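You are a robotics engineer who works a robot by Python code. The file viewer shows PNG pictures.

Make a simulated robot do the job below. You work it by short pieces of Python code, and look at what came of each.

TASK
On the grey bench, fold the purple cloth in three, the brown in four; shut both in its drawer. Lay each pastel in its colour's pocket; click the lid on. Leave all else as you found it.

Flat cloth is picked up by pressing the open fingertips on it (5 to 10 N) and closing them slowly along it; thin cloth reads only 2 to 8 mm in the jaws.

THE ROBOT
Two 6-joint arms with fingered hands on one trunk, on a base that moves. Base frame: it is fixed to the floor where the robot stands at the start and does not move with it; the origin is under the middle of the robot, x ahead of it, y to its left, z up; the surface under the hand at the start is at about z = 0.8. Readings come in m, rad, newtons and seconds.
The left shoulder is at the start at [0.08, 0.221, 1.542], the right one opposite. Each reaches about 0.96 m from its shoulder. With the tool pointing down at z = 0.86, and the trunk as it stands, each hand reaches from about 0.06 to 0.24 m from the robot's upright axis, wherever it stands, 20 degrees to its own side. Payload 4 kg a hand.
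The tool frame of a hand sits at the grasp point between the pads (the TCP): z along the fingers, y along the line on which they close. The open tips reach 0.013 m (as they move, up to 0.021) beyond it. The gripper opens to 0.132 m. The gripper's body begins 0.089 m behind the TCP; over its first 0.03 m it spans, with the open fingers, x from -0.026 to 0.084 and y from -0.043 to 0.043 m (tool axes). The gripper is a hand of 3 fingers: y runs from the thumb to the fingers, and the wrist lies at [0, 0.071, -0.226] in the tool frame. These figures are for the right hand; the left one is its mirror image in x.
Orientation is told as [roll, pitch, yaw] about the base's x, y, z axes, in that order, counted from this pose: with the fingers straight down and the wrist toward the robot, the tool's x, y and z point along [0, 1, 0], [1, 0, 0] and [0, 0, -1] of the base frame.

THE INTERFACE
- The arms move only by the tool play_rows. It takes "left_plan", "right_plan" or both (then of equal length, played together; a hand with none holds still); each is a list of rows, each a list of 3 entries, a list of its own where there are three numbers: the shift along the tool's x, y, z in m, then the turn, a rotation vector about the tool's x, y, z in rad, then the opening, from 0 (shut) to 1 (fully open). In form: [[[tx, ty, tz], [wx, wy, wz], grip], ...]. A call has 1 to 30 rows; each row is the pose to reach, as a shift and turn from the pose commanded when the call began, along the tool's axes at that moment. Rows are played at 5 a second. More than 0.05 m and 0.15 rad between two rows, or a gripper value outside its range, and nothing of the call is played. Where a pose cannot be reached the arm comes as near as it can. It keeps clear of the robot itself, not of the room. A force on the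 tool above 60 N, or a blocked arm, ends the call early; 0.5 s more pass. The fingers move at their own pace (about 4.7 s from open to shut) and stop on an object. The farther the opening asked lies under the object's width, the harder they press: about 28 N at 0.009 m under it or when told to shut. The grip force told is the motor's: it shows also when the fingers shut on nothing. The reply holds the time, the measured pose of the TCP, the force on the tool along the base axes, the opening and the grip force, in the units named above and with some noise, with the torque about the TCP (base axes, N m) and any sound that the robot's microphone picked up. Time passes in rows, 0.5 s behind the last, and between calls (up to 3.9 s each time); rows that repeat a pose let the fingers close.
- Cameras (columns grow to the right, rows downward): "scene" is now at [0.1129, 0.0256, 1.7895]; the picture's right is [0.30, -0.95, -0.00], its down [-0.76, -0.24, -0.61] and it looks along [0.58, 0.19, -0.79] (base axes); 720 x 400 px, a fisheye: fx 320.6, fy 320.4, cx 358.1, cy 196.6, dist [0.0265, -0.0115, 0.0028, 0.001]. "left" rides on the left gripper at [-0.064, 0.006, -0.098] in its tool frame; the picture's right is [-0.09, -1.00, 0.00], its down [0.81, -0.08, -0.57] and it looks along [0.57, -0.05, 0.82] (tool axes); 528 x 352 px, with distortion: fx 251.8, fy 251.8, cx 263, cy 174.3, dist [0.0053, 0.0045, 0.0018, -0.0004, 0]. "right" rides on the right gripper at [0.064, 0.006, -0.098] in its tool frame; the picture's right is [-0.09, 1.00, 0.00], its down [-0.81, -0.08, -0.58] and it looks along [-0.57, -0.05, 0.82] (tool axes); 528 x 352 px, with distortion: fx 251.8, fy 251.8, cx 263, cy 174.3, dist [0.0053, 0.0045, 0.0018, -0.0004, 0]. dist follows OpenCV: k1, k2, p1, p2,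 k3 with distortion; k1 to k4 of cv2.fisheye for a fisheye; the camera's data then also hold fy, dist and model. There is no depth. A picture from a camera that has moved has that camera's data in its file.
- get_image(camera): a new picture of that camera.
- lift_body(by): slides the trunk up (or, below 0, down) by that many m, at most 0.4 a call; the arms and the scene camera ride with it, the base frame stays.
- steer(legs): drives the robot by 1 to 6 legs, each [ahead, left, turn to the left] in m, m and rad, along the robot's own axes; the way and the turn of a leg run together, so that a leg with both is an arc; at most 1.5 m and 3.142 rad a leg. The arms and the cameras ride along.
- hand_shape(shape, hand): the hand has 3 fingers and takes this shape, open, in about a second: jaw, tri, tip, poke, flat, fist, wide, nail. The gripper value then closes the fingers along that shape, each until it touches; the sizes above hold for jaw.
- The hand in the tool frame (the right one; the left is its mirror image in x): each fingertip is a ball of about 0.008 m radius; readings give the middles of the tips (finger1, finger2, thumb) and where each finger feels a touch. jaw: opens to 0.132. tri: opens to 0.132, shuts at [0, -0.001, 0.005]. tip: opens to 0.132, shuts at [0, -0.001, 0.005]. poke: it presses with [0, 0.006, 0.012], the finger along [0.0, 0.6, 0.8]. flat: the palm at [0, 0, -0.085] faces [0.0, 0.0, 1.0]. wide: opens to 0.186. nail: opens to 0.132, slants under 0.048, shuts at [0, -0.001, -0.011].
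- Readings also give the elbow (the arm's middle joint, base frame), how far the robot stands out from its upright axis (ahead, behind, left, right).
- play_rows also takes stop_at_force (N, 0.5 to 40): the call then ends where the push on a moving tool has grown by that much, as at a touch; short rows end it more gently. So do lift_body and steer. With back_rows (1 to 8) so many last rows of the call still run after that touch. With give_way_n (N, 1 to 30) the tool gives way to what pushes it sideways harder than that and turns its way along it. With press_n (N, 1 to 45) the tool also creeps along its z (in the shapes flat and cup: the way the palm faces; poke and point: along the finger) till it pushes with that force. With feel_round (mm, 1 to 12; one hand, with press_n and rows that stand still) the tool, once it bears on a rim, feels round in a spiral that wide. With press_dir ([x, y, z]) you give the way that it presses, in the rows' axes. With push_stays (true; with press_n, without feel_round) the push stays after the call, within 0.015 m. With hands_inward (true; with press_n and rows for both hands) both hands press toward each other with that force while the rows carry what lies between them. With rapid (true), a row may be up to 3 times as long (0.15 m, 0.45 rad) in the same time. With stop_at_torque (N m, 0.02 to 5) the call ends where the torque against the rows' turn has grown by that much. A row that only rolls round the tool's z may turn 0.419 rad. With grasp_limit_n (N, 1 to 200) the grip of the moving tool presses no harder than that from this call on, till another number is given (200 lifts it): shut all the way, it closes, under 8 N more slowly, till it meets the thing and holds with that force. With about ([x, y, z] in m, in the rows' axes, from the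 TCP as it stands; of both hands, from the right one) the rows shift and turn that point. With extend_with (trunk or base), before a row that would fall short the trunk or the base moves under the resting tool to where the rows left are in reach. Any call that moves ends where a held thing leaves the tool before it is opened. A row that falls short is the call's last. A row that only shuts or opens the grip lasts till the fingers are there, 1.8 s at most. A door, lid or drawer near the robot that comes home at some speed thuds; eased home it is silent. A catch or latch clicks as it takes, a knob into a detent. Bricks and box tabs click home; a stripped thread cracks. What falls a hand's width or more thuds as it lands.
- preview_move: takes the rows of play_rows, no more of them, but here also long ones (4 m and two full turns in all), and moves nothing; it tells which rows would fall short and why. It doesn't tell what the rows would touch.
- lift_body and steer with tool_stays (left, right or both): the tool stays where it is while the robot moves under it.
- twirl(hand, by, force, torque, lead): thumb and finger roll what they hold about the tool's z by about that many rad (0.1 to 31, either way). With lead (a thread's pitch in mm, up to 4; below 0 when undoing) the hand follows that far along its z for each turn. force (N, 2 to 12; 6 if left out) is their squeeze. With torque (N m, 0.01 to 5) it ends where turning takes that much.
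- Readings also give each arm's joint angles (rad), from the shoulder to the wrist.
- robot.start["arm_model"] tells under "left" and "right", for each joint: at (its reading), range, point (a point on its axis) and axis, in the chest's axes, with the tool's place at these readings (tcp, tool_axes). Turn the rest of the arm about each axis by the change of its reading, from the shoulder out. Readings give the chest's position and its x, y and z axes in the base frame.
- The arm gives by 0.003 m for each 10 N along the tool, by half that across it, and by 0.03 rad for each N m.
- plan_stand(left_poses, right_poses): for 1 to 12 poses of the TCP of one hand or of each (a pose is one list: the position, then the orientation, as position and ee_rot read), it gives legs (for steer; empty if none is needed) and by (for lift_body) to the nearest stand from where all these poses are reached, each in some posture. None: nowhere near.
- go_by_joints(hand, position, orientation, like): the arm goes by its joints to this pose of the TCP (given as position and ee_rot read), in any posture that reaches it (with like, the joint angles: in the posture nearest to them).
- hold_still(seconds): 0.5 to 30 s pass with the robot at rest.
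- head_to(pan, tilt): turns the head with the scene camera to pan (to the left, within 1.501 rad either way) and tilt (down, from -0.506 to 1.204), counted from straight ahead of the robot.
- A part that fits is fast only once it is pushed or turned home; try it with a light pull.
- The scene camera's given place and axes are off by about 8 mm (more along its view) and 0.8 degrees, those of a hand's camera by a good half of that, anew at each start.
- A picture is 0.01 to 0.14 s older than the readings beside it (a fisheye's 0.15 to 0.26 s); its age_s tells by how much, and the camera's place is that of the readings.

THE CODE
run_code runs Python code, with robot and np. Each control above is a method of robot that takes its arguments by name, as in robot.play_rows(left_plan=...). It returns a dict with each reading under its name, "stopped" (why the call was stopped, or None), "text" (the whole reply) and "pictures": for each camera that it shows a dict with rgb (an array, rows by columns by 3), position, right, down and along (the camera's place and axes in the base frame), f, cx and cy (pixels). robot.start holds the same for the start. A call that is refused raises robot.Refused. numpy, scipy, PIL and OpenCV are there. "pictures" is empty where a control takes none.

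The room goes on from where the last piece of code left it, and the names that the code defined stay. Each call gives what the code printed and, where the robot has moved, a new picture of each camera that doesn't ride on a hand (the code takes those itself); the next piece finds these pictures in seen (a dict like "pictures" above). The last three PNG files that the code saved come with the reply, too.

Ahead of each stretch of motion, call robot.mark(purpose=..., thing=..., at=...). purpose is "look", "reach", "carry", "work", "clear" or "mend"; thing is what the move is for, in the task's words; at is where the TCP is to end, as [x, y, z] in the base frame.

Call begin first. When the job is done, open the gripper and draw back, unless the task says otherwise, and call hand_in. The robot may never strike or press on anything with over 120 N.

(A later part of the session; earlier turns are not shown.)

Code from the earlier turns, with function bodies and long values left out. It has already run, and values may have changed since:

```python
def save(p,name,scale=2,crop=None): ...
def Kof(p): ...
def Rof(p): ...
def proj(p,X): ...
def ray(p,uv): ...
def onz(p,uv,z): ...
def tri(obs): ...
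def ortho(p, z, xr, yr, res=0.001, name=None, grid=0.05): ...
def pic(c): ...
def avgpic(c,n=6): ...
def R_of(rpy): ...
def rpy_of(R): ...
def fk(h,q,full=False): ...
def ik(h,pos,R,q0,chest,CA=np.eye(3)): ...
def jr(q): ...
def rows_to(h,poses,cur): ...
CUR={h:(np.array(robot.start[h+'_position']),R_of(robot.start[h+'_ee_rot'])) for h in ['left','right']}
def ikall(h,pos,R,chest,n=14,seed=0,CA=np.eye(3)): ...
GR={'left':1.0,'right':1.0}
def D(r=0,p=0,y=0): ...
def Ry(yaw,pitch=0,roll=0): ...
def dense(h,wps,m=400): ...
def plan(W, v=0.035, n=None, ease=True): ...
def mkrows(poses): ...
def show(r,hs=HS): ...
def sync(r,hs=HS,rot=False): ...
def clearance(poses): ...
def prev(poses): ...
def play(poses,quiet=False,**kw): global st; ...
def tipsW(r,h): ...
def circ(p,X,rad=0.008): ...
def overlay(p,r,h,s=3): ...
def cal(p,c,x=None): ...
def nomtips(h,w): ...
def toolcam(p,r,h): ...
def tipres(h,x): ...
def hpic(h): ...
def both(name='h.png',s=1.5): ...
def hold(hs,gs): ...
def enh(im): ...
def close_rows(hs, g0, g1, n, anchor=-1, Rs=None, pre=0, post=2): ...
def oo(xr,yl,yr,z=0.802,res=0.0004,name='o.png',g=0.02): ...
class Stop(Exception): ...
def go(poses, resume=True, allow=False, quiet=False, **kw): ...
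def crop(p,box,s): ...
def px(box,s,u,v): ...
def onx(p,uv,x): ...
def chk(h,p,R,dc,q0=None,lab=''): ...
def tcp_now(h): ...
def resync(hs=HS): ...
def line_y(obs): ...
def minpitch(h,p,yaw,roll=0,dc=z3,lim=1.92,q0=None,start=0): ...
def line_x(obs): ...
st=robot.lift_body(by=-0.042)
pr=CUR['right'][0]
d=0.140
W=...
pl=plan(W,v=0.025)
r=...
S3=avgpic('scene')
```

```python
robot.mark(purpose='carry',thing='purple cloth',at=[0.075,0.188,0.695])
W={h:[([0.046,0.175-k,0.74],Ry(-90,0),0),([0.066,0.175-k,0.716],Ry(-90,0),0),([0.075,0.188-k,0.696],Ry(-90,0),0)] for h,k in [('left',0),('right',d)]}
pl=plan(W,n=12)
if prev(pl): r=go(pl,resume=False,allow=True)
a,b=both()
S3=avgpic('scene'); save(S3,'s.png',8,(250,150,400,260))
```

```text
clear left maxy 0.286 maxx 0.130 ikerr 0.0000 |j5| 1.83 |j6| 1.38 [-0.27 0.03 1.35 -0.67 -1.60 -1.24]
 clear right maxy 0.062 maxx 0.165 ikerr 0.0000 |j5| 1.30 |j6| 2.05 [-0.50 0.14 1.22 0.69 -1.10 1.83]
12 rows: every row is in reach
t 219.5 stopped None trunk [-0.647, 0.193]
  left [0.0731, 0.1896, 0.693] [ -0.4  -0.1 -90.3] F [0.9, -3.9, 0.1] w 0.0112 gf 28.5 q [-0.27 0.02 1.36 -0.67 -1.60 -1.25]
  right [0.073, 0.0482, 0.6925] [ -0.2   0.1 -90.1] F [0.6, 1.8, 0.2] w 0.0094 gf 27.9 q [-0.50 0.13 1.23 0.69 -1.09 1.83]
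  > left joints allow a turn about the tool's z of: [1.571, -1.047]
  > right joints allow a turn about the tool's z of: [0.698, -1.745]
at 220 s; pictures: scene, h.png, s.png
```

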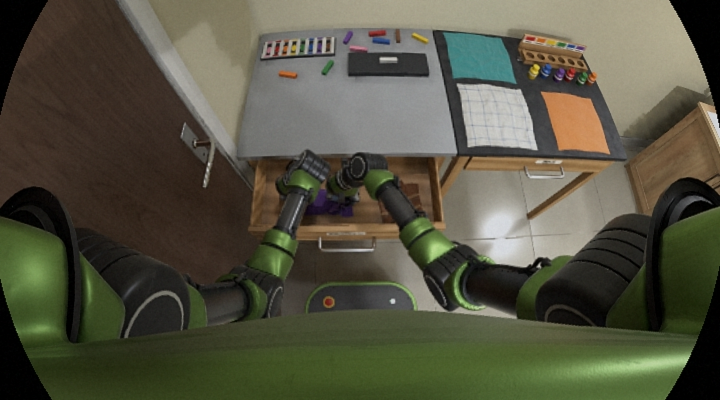

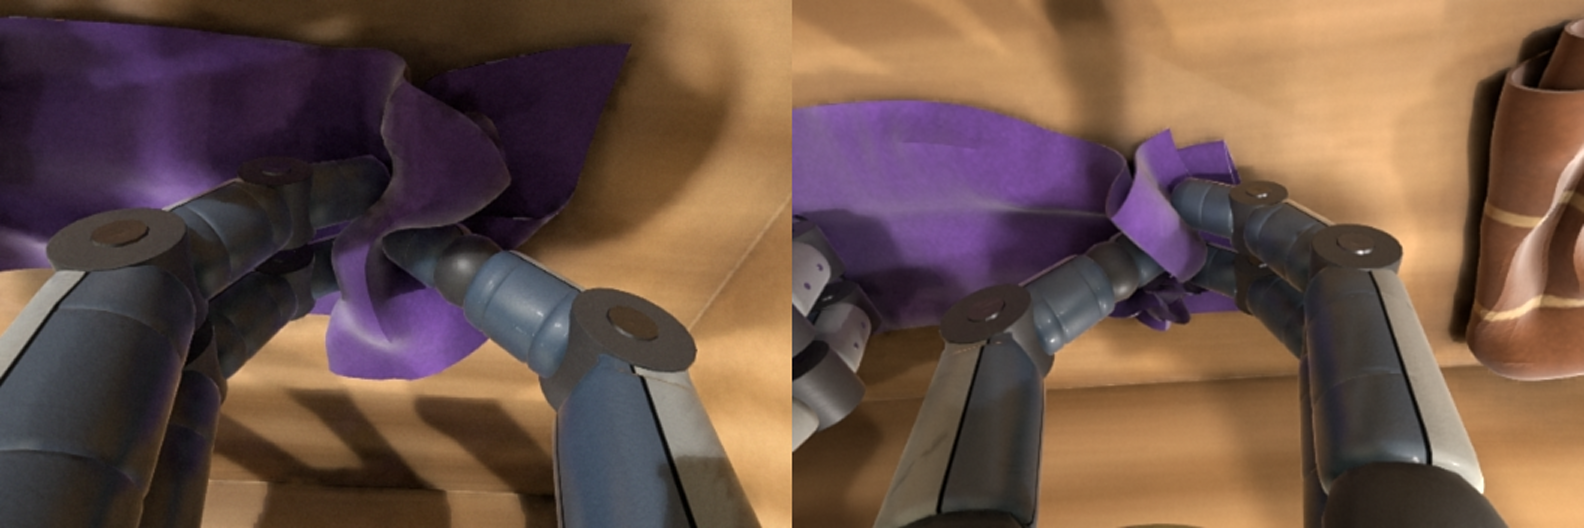

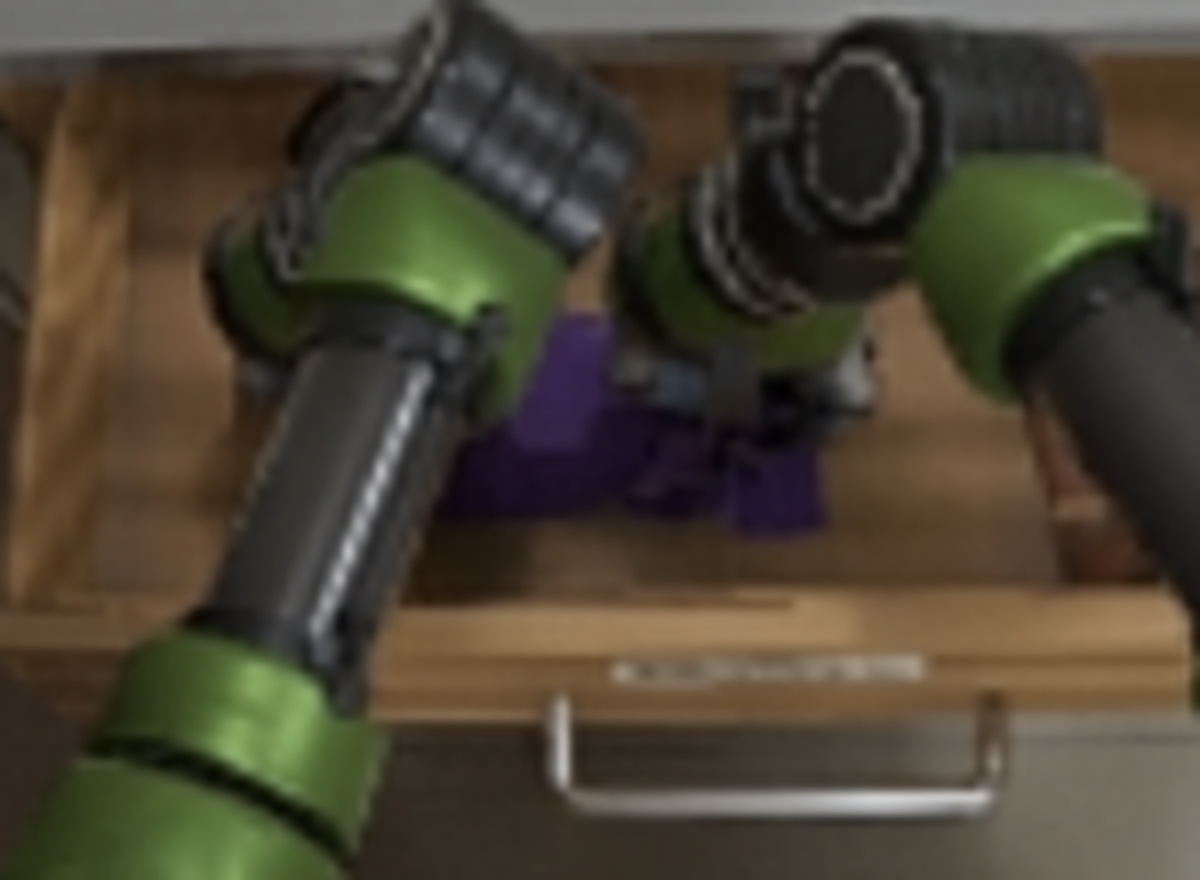

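```python
robot.mark(purpose='work',thing='purple cloth',at=[0.075,0.217,0.691])
sync(st)
pl=close_rows(['left'],0.07,0.47,15,+1.0,{'left':Ry(-90,0,-0.3)},pre=3,post=1); pl.update(close_rows(['right'],0.07,0.47,15,-1.0,{'right':Ry(-90,0,0.4)},pre=3,post=1))
if prev(pl): r=go(pl,press_n=7)
print(r['left_torque'],r['right_torque'])
a,b=both()
S3=avgpic('scene'); save(S3,'s.png',8,(250,150,400,260))
```

```text
clear left maxy 0.277 maxx 0.128 ikerr 0.0000 |j5| 1.59 |j6| 1.30 [-0.20 0.01 1.37 -0.68 -1.55 -1.30]
 clear right maxy 0.062 maxx 0.163 ikerr 0.0000 |j5| 1.13 |j6| 1.81 [-0.44 0.10 1.26 0.71 -1.13 1.77]
19 rows: every row is in reach
t 224.0 stopped None trunk [-0.647, 0.193]
  left [0.0735, 0.2163, 0.6926] [ -0.4   0.  -90.3] F [1.1, -1.6, -0.5] w 0.0619 gf 0.1 q [-0.20 0.01 1.38 -0.68 -1.56 -1.30]
  right [0.0729, 0.0211, 0.6868] [ -0.1  -0.2 -90. ] F [0.4, -0.7, 0.9] w 0.0356 gf 10.9 q [-0.45 0.10 1.25 0.70 -1.12 1.77]
  > left joints allow a turn about the tool's z of: [1.396, -1.047]
  > right joints allow a turn about the tool's z of: [0.873, -2.443]
[0.25, 0.18, 0.03] [0.02, 0.08, 0.01]
at 225 s; pictures: scene, h.png, s.png
```

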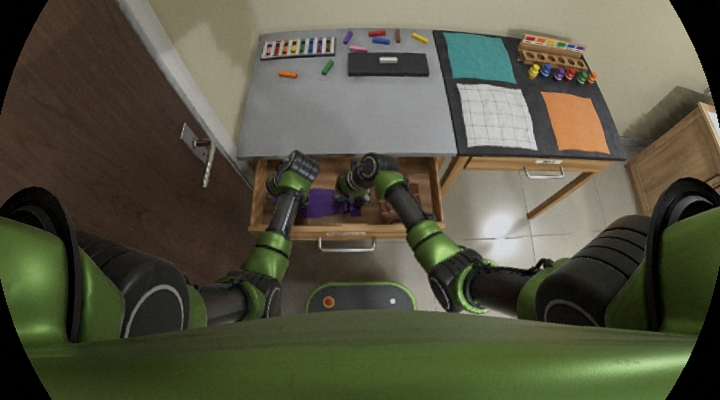

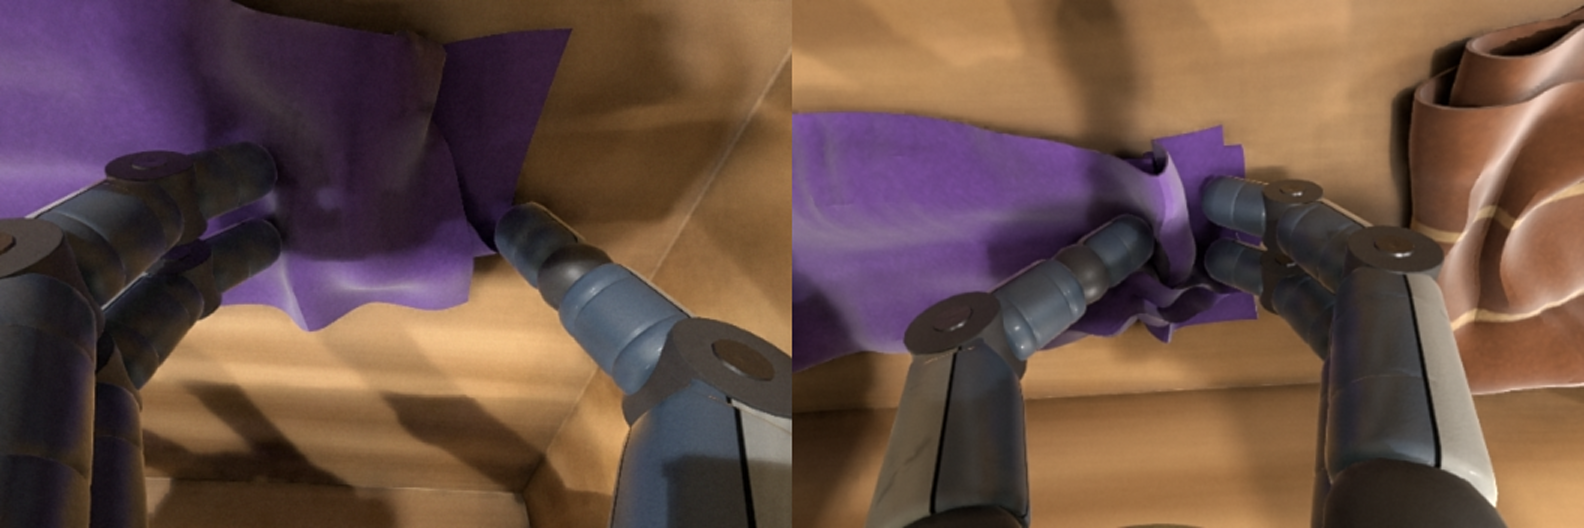

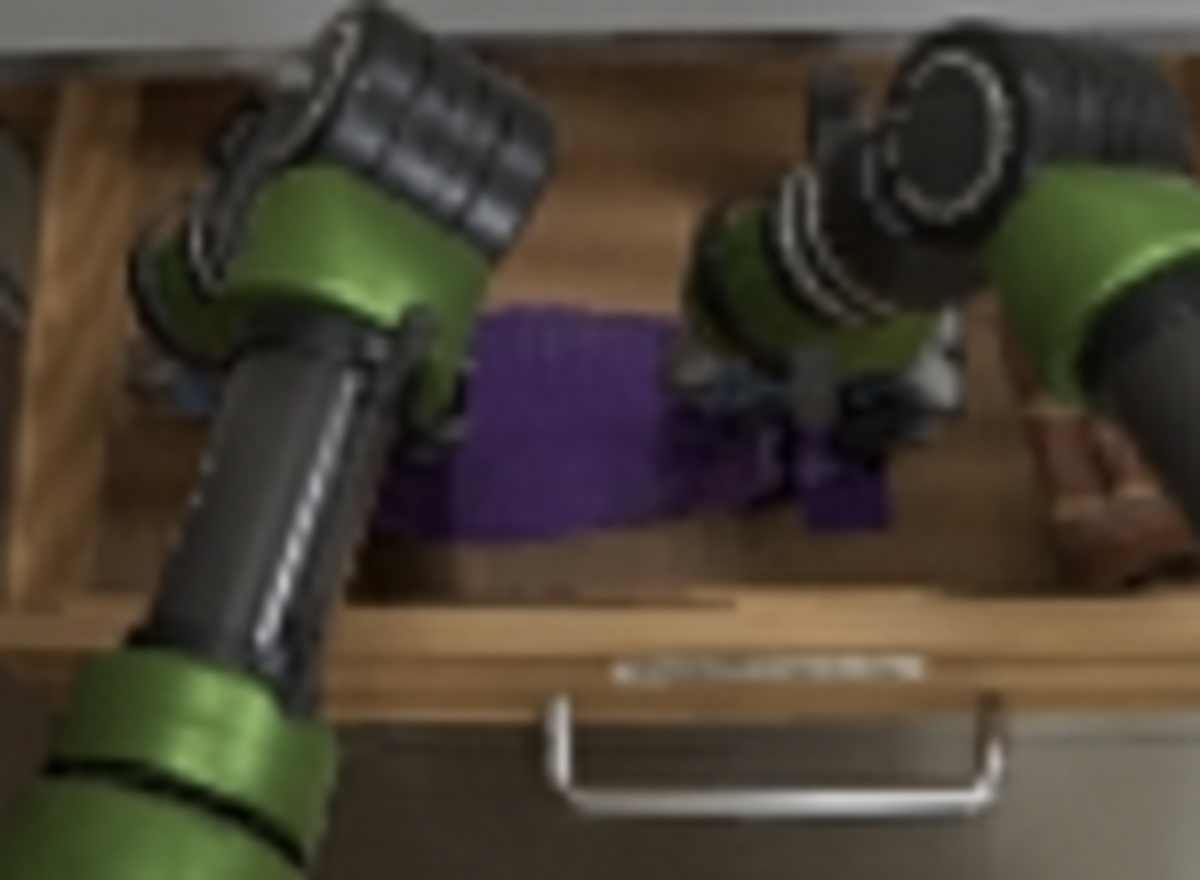

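```python
print(st['right_fingertips'])
sync(st)
robot.mark(purpose='clear',thing='purple cloth',at=[0.073,0.02,0.74])
pl={'right':[(CUR['right'][0]+[0,dy,dz],Ry(-90),0.47) for dy,dz in [(0,0.002),(0,0.004),(0,0.005),(0,0.006),(0,0.008),(0,0.015),(0,0.03),(0,0.045),(0,0.055)]],
    'left':[(CUR['left'][0]+[0,dy,dz],Ry(-90),0.47) for dy,dz in [(0,0),(0,0),(0,0),(0,0.002),(0,0.006),(0,0.015),(0,0.03),(0,0.042),(0,0.05)]]}
r=go(pl)
a,b=both()
oo((-0.02,0.16),(0.1,0.32),(-0.08,0.14),z=0.684,res=0.0003)
S3=avgpic('scene'); save(S3,'s.png',8,(250,150,400,260))
```

```text
[[0.0117, 0.0212, 0.0019], [-0.0124, 0.0197, 0.0022], [0.0001, -0.0156, -0.0016]]
t 227.7 stopped None trunk [-0.647, 0.193]
  right [0.0729, 0.0228, 0.741] [ -0.1  -0.3 -90.1] F [0.2, -0.5, -0.6] w 0.0616 gf 0.1 q [-0.45 0.06 1.46 0.65 -1.25 1.90]
  left [0.0731, 0.2167, 0.7426] [ -0.4   0.  -90.2] F [1.2, -0.6, -0.8] w 0.0619 gf 0.0 q [-0.20 -0.02 1.56 -0.69 -1.68 -1.40]
  > left joints allow a turn about the tool's z of: [1.396, -0.524]
  > right joints allow a turn about the tool's z of: [0.873, -1.396]
at 228 s; pictures: scene, b.png, o.png, s.png
```

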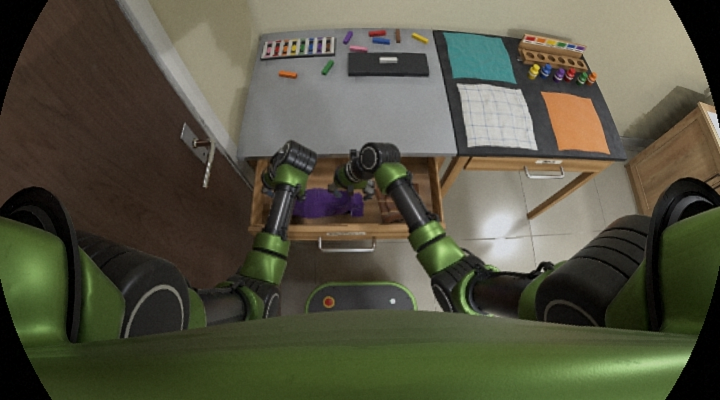

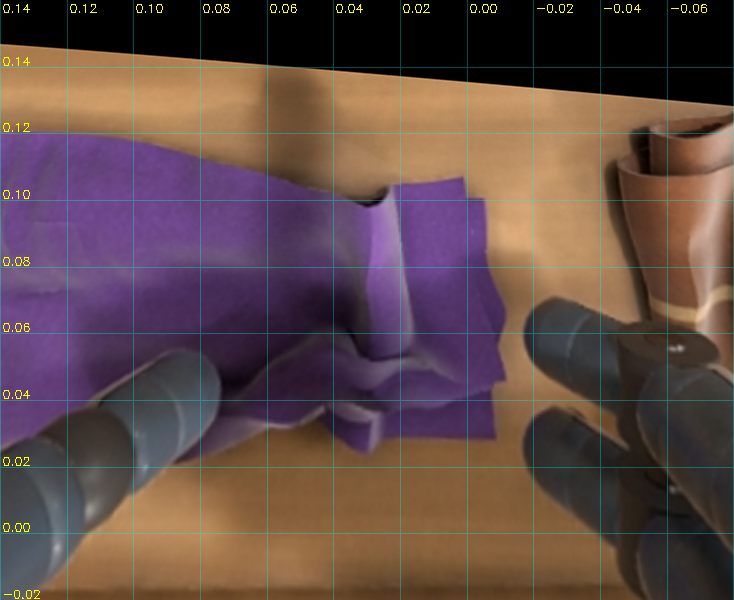

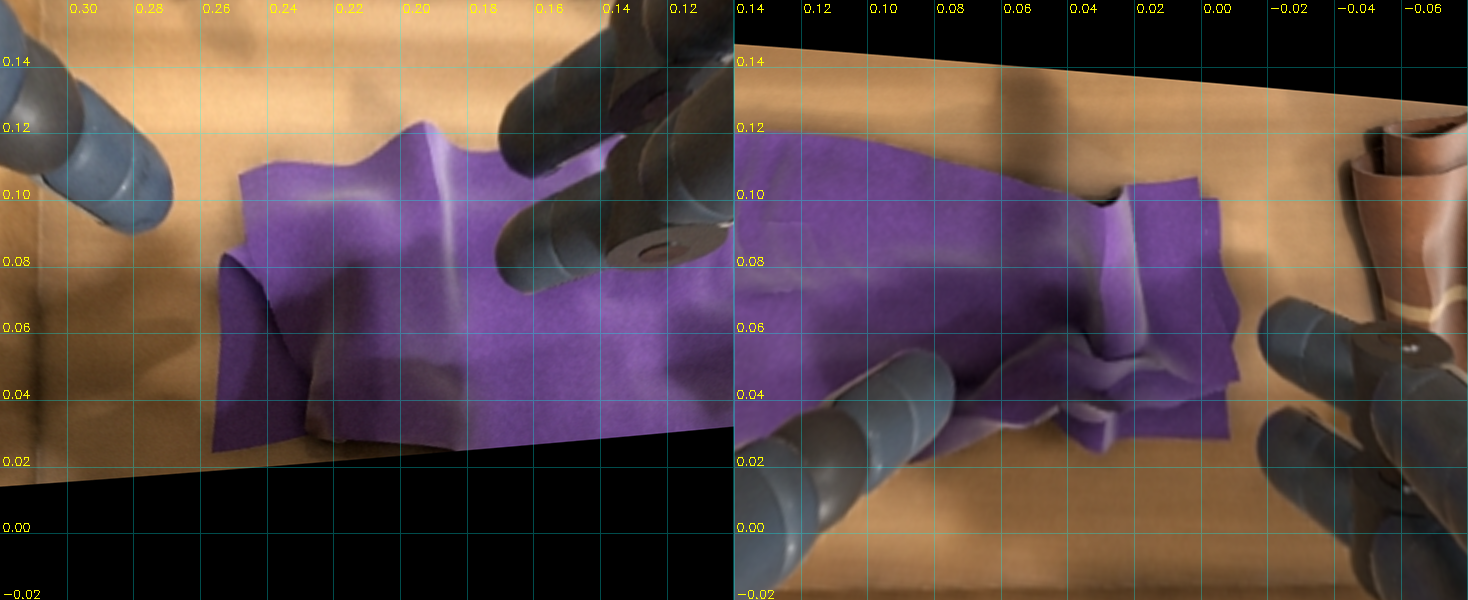

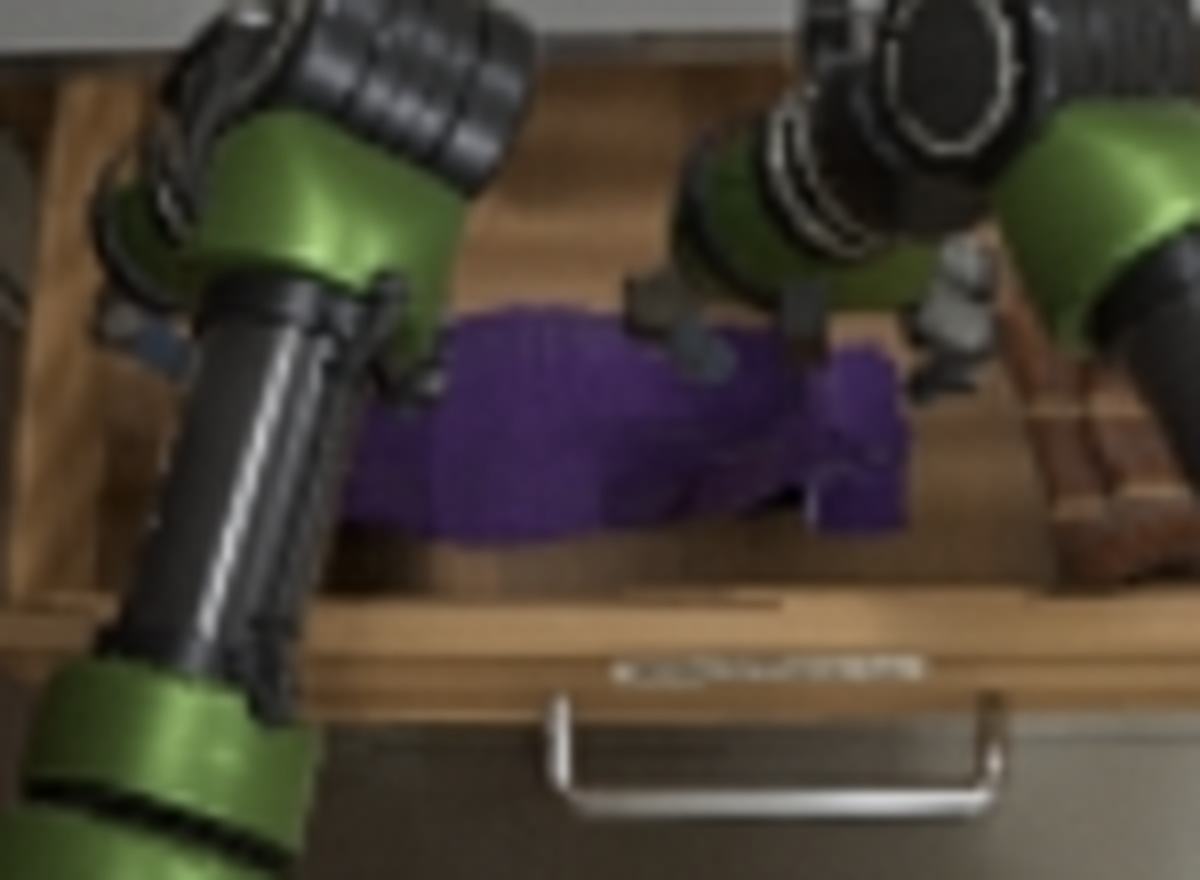

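```python
robot.mark(purpose='mend',thing='purple cloth',at=[0.075,0.25,0.692])
pl=plan({'left':[([0.074,0.216,0.725],Ry(-90,0,8),0.15),([0.075,0.22,0.70],Ry(-90,0,13),0.05)],'right':[([0.074,0.04,0.725],Ry(-90,0,3),0.47),([0.075,0.046,0.70],Ry(-90,0,4),0.47)]},n=11)
if prev(pl):
    r=go(pl)
    pl={'left':[(CUR['left'][0]+[0,0.036*k,0],CUR['left'][1],0.05) for k in [0]*6+list(np.linspace(0,1,10)[1:])+[1]],'right':[(CUR['right'][0],CUR['right'][1],0.47)]*16}
    r=go(pl,press_n=6)
    a,b=both()
```

```text
clear left maxy 0.279 maxx 0.130 ikerr 0.0000 |j5| 1.69 |j6| 1.39 [-0.32 0.07 1.26 -0.87 -1.67 -1.19]
 clear right maxy 0.053 maxx 0.165 ikerr 0.0000 |j5| 1.25 |j6| 1.88 [-0.46 0.12 1.25 0.77 -1.11 1.76]
11 rows: every row is in reach
t 230.4 stopped None trunk [-0.647, 0.193]
  left [0.0751, 0.2197, 0.7006] [ -0.6  12.8 -90.2] F [0.2, -1.2, 1.1] w 0.0058 gf 0.2 q [-0.32 0.06 1.28 -0.86 -1.68 -1.20]
  right [0.0756, 0.0475, 0.6991] [ -0.4   4.  -90.1] F [0.2, -0.9, -0.3] w 0.0616 gf 0.0 q [-0.46 0.12 1.25 0.77 -1.11 1.77]
  > left joints allow a turn about the tool's z of: [1.571, -0.873]
  > right joints allow a turn about the tool's z of: [0.873, -1.396]
t 234.2 stopped None trunk [-0.647, 0.193]
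  left [0.0748, 0.2573, 0.6925] [ -0.5  12.8 -90.2] F [-0.5, -2.7, 3.2] w 0.0068 gf 0.1 q [-0.22 0.04 1.27 -0.89 -1.59 -1.24]
  right [0.0763, 0.0488, 0.6922] [ -0.2   3.7 -90.2] F [-0.5, 0.1, 5.7] w 0.0612 gf 0.0 q [-0.47 0.13 1.22 0.77 -1.09 1.76]
  > left joints allow a turn about the tool's z of: [1.571, -1.222]
  > right joints allow a turn about the tool's z of: [0.873, -2.094]
at 234 s; pictures: scene, h.png
```

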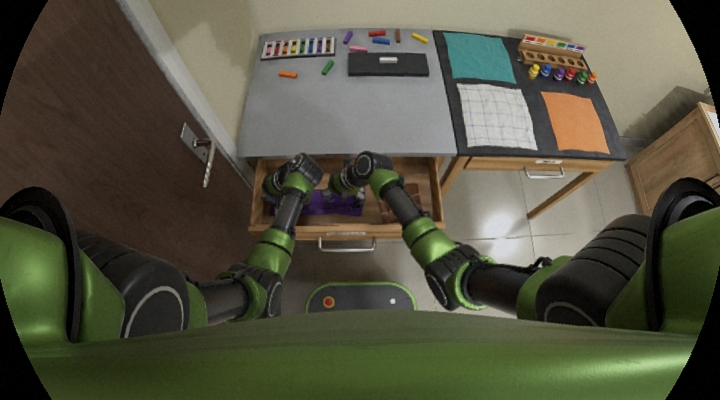

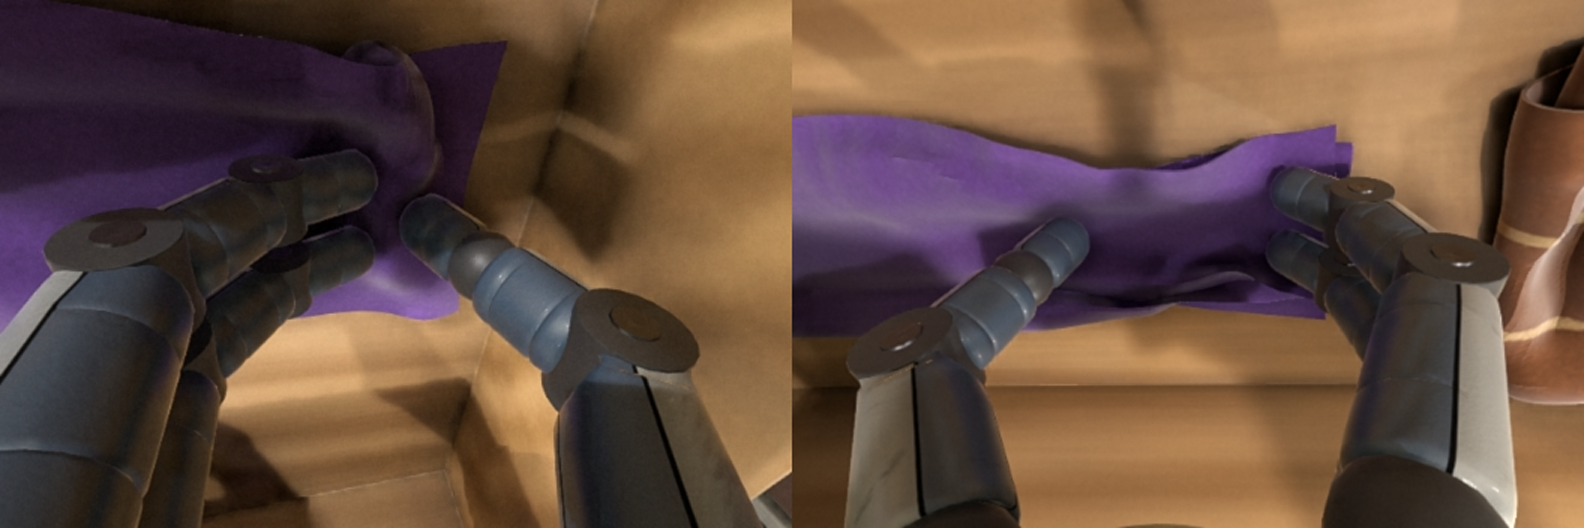

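```python
sync(st)
robot.mark(purpose='clear',thing='purple cloth',at=[0.07,0.24,0.84])
pl=plan({'left':[([0.075,0.255,0.73],Ry(-90,-2,9),0.05),([0.09,0.24,0.83],Ry(-90,-10,0),0.2)],'right':[([0.075,0.048,0.73],Ry(-90,-2,3),0.4),([0.055,0.01,0.83],Ry(-80,-12,0),0.3)]},v=0.03)
if prev(pl): r=go(pl)
a,b=both()
oo((-0.03,0.17),(0.08,0.32),(-0.24,0.16),z=0.684,res=0.0004)
S3=avgpic('scene'); save(S3,'s.png',6,(240,140,460,260))
```

```text
clear left maxy 0.285 maxx 0.128 ikerr 0.0000 |j5| 1.69 |j6| 1.48 [-0.15 -0.09 1.87 -0.72 -1.69 -1.48]
 clear right maxy 0.058 maxx 0.165 ikerr 0.0000 |j5| 1.41 |j6| 1.86 [-0.48 -0.08 1.86 0.58 -1.41 1.81]
7 rows: every row is in reach
t 236.1 stopped None trunk [-0.647, 0.193]
  left [0.0909, 0.241, 0.8294] [  9.8   0.2 -90.3] F [0.6, -0.2, -0.7] w 0.0263 gf 0.0 q [-0.15 -0.10 1.88 -0.73 -1.70 -1.49]
  right [0.0543, 0.0099, 0.8283] [ 11.8  -2.1 -80.2] F [0.7, -1.4, 0.2] w 0.04 gf 0.1 q [-0.48 -0.09 1.87 0.58 -1.40 1.81]
  > left joints allow a turn about the tool's z of: [1.396, -0.524]
  > right joints allow a turn about the tool's z of: [0.873, -0.873]
at 236 s; pictures: scene, b.png, o.png, s.png
```

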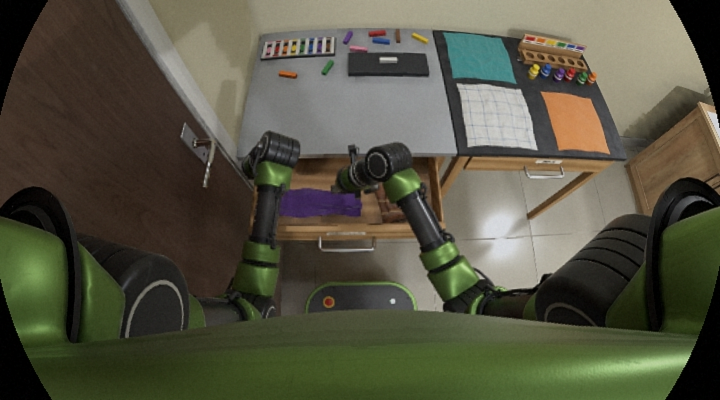

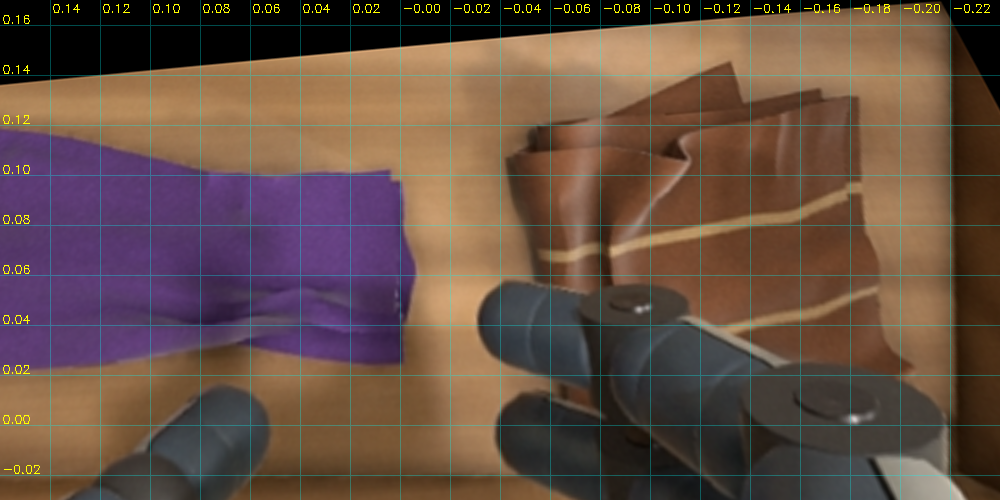

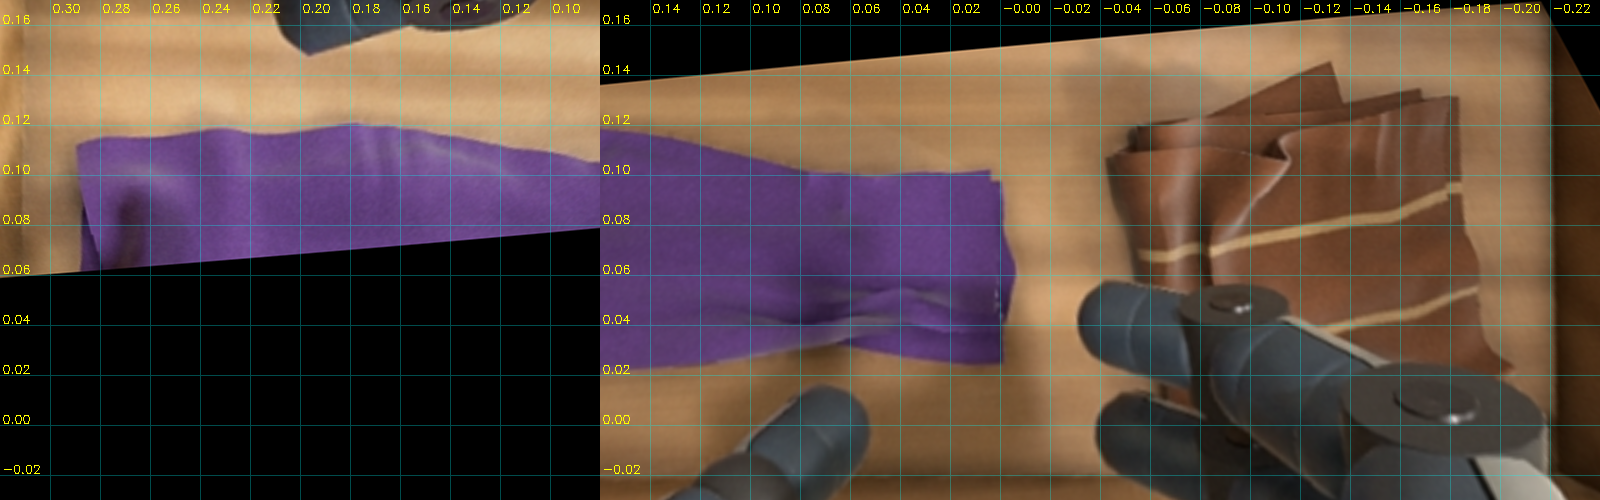

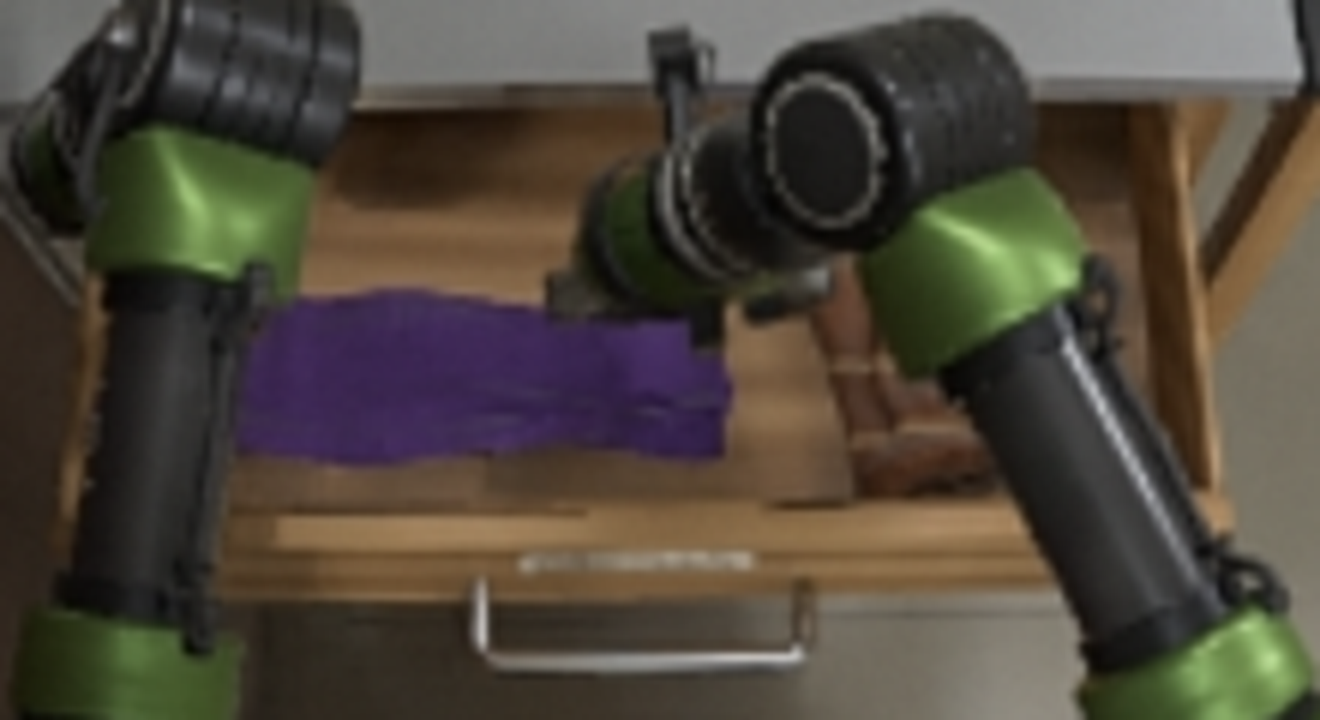

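```python
p=pic('scene'); save(p,'s.png',2)
print(st['text'][:3000])
print(CUR, GR)
import inspect
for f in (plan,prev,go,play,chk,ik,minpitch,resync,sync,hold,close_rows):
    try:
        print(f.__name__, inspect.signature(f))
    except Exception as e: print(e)
```

```text
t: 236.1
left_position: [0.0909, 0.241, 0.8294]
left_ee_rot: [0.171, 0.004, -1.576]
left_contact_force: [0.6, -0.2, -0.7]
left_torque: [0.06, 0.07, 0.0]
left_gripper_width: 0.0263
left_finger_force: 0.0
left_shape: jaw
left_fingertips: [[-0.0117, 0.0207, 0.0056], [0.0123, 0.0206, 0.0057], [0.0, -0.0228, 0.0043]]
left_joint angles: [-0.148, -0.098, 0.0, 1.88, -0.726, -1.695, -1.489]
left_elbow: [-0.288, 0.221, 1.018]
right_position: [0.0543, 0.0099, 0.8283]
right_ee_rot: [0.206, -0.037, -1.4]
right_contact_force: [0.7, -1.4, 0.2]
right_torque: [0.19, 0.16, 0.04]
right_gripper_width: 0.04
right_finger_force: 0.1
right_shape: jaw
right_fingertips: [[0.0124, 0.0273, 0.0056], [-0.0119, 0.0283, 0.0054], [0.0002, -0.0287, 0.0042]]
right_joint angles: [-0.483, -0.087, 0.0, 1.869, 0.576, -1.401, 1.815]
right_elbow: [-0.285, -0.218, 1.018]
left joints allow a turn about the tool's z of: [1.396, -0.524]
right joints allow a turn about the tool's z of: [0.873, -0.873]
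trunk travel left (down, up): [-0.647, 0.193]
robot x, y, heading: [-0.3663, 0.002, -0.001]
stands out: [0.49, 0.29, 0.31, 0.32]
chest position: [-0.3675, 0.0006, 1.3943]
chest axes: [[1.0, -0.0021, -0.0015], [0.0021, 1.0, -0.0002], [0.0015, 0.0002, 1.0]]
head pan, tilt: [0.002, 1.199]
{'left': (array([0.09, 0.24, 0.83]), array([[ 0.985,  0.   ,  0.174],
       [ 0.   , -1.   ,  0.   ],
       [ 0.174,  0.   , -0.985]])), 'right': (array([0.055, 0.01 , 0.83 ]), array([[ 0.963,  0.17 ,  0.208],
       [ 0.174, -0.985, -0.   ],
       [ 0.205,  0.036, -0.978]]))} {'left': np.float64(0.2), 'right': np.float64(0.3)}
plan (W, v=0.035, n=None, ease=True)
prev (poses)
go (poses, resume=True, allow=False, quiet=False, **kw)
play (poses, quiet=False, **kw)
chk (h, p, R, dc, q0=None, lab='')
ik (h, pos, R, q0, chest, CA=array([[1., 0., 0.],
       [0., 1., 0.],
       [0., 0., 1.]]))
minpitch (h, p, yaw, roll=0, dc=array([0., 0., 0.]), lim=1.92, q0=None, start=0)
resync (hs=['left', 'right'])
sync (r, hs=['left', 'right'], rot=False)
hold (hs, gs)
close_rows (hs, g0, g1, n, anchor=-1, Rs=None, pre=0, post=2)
at 236 s; pictures: s.png
```

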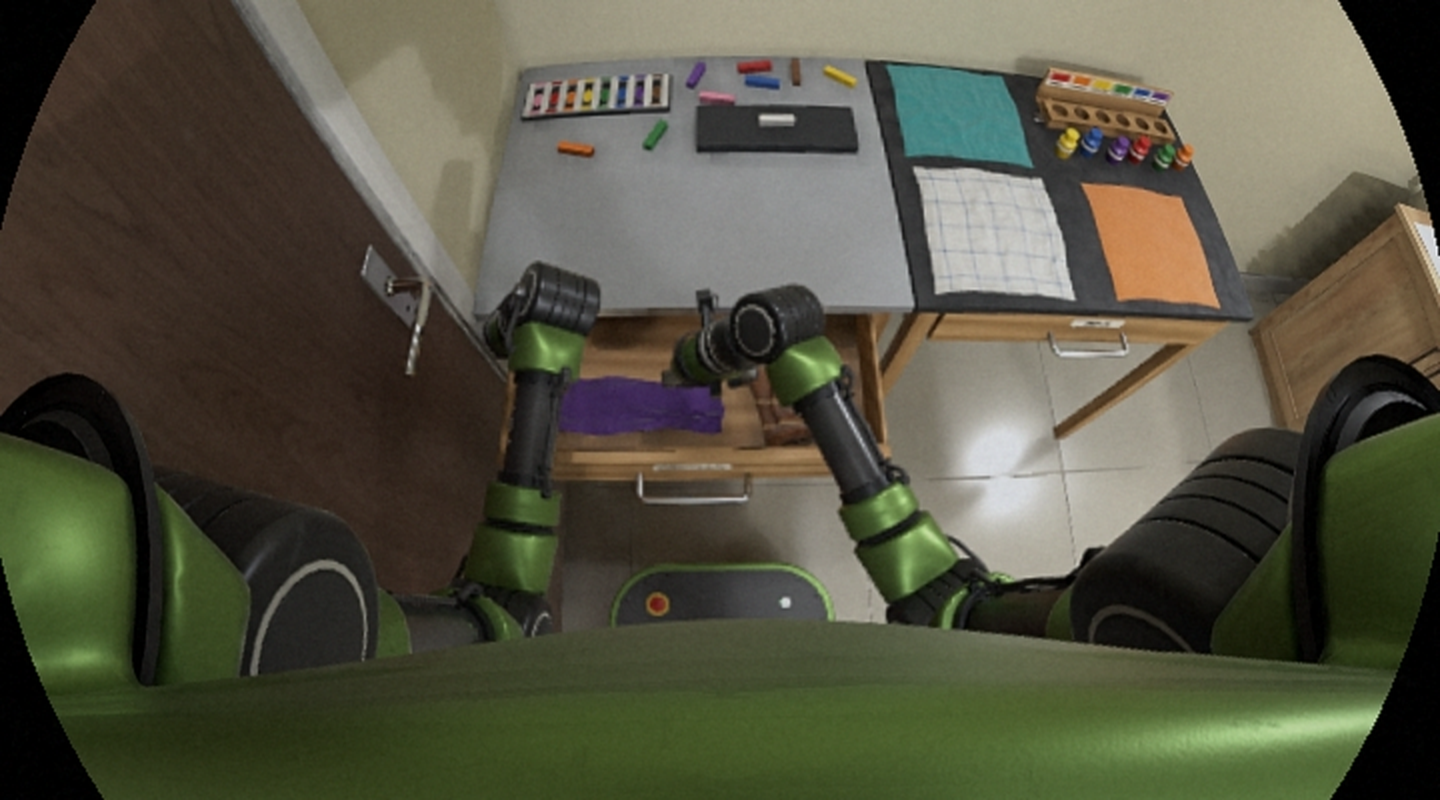

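```python
c=np.array(st['chest position']) if 'chest position' in st else None
print([k for k in st.keys()])
print(onz(p,(690/2,463/2),0.775), onz(p,(800/2,463/2),0.775), onz(p,(690/2,497/2),0.703))
for y,pt,yw in [(-0.12,-62,0),(-0.16,-62,0),(-0.16,-58,10),(-0.19,-62,0)]:
    W={'right':[(np.array([-0.01,y*0.45,0.835]),Ry(-45,-35),0.15),(np.array([-0.085,y,0.805]),Ry(yw-5,pt+5),0.0),(np.array([-0.09,y,0.735]),Ry(yw,pt),0.0)],
       'left':[(np.array([0.10,0.23,0.88]),Ry(-90,-10),0.2),(np.array([0.11,0.22,0.93]),Ry(-90,-10),0.25),(np.array([0.12,0.21,0.97]),Ry(-90,-10),0.3)]}
    P=plan(W); print(y,pt,yw,len(P['right'])); print(prev(P))
```

```text
['stopped', 'text', 't', 'left_position', 'left_ee_rot', 'left_contact_force', 'left_torque', 'left_gripper_width', 'left_finger_force', 'left_shape', 'left_fingertips', 'left_joint angles', 'left_elbow', 'right_position', 'right_ee_rot', 'right_contact_force', 'right_torque', 'right_gripper_width', 'right_finger_force', 'right_shape', 'right_fingertips', 'right_joint angles', 'right_elbow', "left joints allow a turn about the tool's z of", "right joints allow a turn about the tool's z of", 'trunk travel left (down, up)', 'robot x, y, heading', 'stands out', 'chest position', 'chest axes', 'head pan, tilt', 'pictures']
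[[-0.052  0.036  0.775]] [[-0.052 -0.115  0.775]] [[-0.084  0.038  0.703]]
-0.12 -62 0 21
 clear right maxy 0.036 maxx 0.121 ikerr 0.0000 |j5| 1.45 |j6| 1.80 [-1.23 -0.64 1.81 -0.41 -1.08 1.41]
 clear left maxy 0.285 maxx 0.133 ikerr 0.0038 |j5| 2.01 |j6| 1.73 [-0.21 0.10 2.08 -0.81 -2.01 -1.73]
21 rows: left hand would fall short: row 21 (row 21: joint 5 at its end (1 is at the shoulder); short by 0.005 m and 0.017 rad; the last pose is in reach with the trunk moved by 0.05 m; with extend_with the robot looks for a place from which the rows are in reach)
False
-0.16 -62 0 21
 clear right maxy 0.036 maxx 0.121 ikerr 0.0000 |j5| 1.46 |j6| 1.80 [-1.04 -0.72 1.84 -0.41 -0.95 1.25]
 clear left maxy 0.285 maxx 0.133 ikerr 0.0038 |j5| 2.01 |j6| 1.73 [-0.21 0.10 2.08 -0.81 -2.01 -1.73]
21 rows: left hand would fall short: row 21 (row 21: joint 5 at its end (1 is at the shoulder); short by 0.005 m and 0.017 rad; the last pose is in reach with the trunk moved by 0.05 m; with extend_with the robot looks for a place from which the rows are in reach)
False
-0.16 -58 10 22
 clear right maxy 0.036 maxx 0.121 ikerr 0.0000 |j5| 1.46 |j6| 1.80 [-1.00 -0.70 1.87 -0.37 -1.11 1.03]
 clear left maxy 0.285 maxx 0.133 ikerr 0.0038 |j5| 2.01 |j6| 1.73 [-0.21 0.10 2.08 -0.81 -2.01 -1.73]
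22 rows: left hand would fall short: row 22 (row 22: joint 5 at its end (1 is at the shoulder); short by 0.005 m and 0.017 rad; the last pose is in reach with the trunk moved by 0.05 m; with extend_with the robot looks for a place from which the rows are in reach)
False
-0.19 -62 0 21
 clear right maxy 0.036 maxx 0.121 ikerr 0.0000 |j5| 1.47 |j6| 1.80 [-0.71 -0.77 1.85 -0.34 -0.81 0.92]
 clear left maxy 0.285 maxx 0.133 ikerr 0.0038 |j5| 2.01 |j6| 1.73 [-0.21 0.10 2.08 -0.81 -2.01 -1.73]
21 rows: left hand would fall short: row 21 (row 21: joint 5 at its end (1 is at the shoulder); short by 0.005 m and 0.017 rad; the last pose is in reach with the trunk moved by 0.05 m; with extend_with the robot looks for a place from which the rows are in reach)
False
at 236 s; pictures: scene
```

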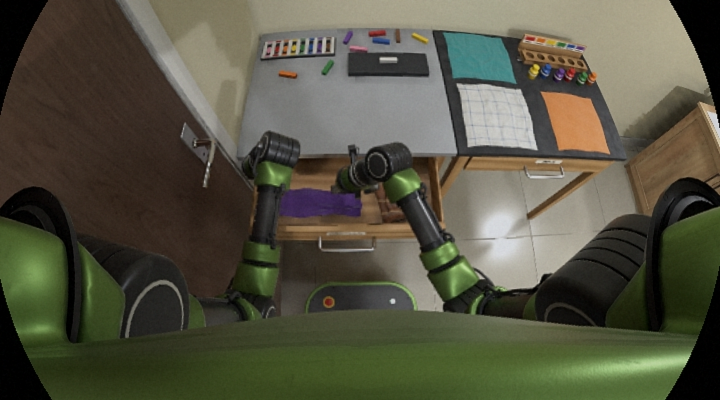

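```python
Rp=Ry(0,-62); y=-0.12
W={'right':[(np.array([-0.015,-0.05,0.835]),Ry(-45,-35),0.15),(np.array([-0.085,y+0.01,0.805]),Ry(-8,-57),0.0),(np.array([-0.09,y,0.735]),Rp,0.0)]}
P=plan(W)
xs=[-0.084,-0.076,-0.068,-0.060,-0.050,-0.035,-0.015,0.008,0.032,0.056,0.080,0.102,0.120,0.133,0.142,0.146]
P2={'right':[(np.array([x,y,0.735]),Rp,0.0) for x in xs]}
print(P['right'][-1], len(P['right']))
if prev(P):
    robot.mark(purpose='reach',thing='drawer of the grey bench',at=[-0.09,y,0.735])
    r=go(P)
    print(prev(P2))
    save(hpic('right'),'h.png',1.5)
```

```text
(array([-0.09 , -0.12 ,  0.735]), array([[ 0.   ,  0.469,  0.883],
       [ 1.   ,  0.   ,  0.   ],
       [ 0.   ,  0.883, -0.469]]), np.float64(0.0)) 20
 clear right maxy 0.036 maxx 0.121 ikerr 0.0000 |j5| 1.45 |j6| 1.80 [-1.23 -0.64 1.81 -0.41 -1.08 1.41]
20 rows: every row is in reach
t 240.5 stopped None trunk [-0.647, 0.193]
  right [-0.0908, -0.1204, 0.7336] [  0.1 -61.7  -0.2] F [1.7, -3.9, 1.9] w 0.0 gf 2.8 q [-1.25 -0.64 1.81 -0.41 -1.08 1.43]
  > right joints allow a turn about the tool's z of: [0.873, -1.571]
 clear right maxy -0.030 maxx 0.081 ikerr 0.0000 |j5| 1.06 |j6| 1.35 [-0.36 -0.19 1.53 -0.16 -0.98 0.42]
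16 rows: every row is in reach
True
at 241 s; pictures: scene, h.png
```

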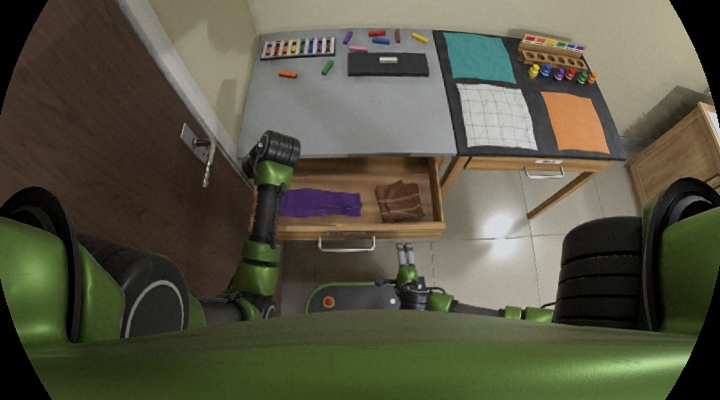

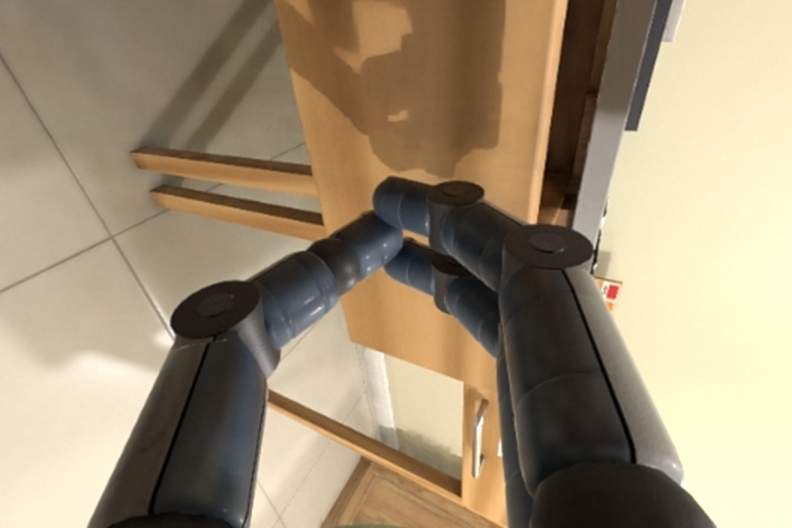

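```python
robot.mark(purpose='work',thing='drawer of the grey bench',at=[0.167,y,0.735])
r=go(P2)
P3={'right':[(np.array([x,y,0.735]),Rp,0.0) for x in np.arange(0.150,0.1821,0.004)]}
r=go(P3,allow=True,resume=False,stop_at_force=10)
print(r['text'][:400])
save(hpic('right'),'h.png',1.5)
```

```text
t 244.1 stopped None trunk [-0.647, 0.193]
  right [0.1378, -0.1216, 0.7336] [ -0.2 -61.8   0.1] F [-12.8, -3.4, 5.8] w 0.0014 gf 3.4 q [-0.36 -0.21 1.55 -0.16 -0.98 0.43]
  > right_touch: [[0.0105, 0.0036, 0.0071], [-0.0102, 0.0039, 0.0071], -]
  > right joints allow a turn about the tool's z of: [2.443, -3.316]
t 246.9 stopped stopped in row 9 (right hand): the force on the tool changed by as much as was asked; the commanded pose now lies on the row's line, as far along as the tool got trunk [-0.647, 0.193]
  right [0.1736, -0.1214, 0.7334] [ -0.3 -61.5   0. ] F [-6.7, -5.6, 2.3] w 0.0032 gf 2.9 q [-0.33 -0.13 1.47 -0.14 -0.99 0.39]
  > right_touch: [[0.0095, 0.0037, 0.0071], [-0.0106, 0.0044, 0.0066], -]
  > right joints allow a turn about the tool's z of: [2.443, -3.316]
  > heard: thud
  > stopped in row 9 (right hand): the force on the tool changed by as much as was asked; the commanded pose now lies on the row's line, as far along as the tool got
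t: 246.9
left_position: [0.0909, 0.2408, 0.8295]
left_ee_rot: [0.171, 0.005, -1.576]
left_contact_force: [0.6, -1.3, -0.6]
left_torque: [0.2, 0.06, 0.05]
left_gripper_width: 0.0263
left_finger_force: 0.1
left_shape: jaw
left_fingertips: [[-0.0117, 0.0207, 0.0056], [0.0123, 0.0206, 0.0057], [0.0, -0.0228, 0.0043]]
left_joint angles: [-0.15, -0.096, 0.0, 1.878, -0.726, -1.695, -1.489]
left_elbow: [-
at 247 s; pictures: scene, h.png
```

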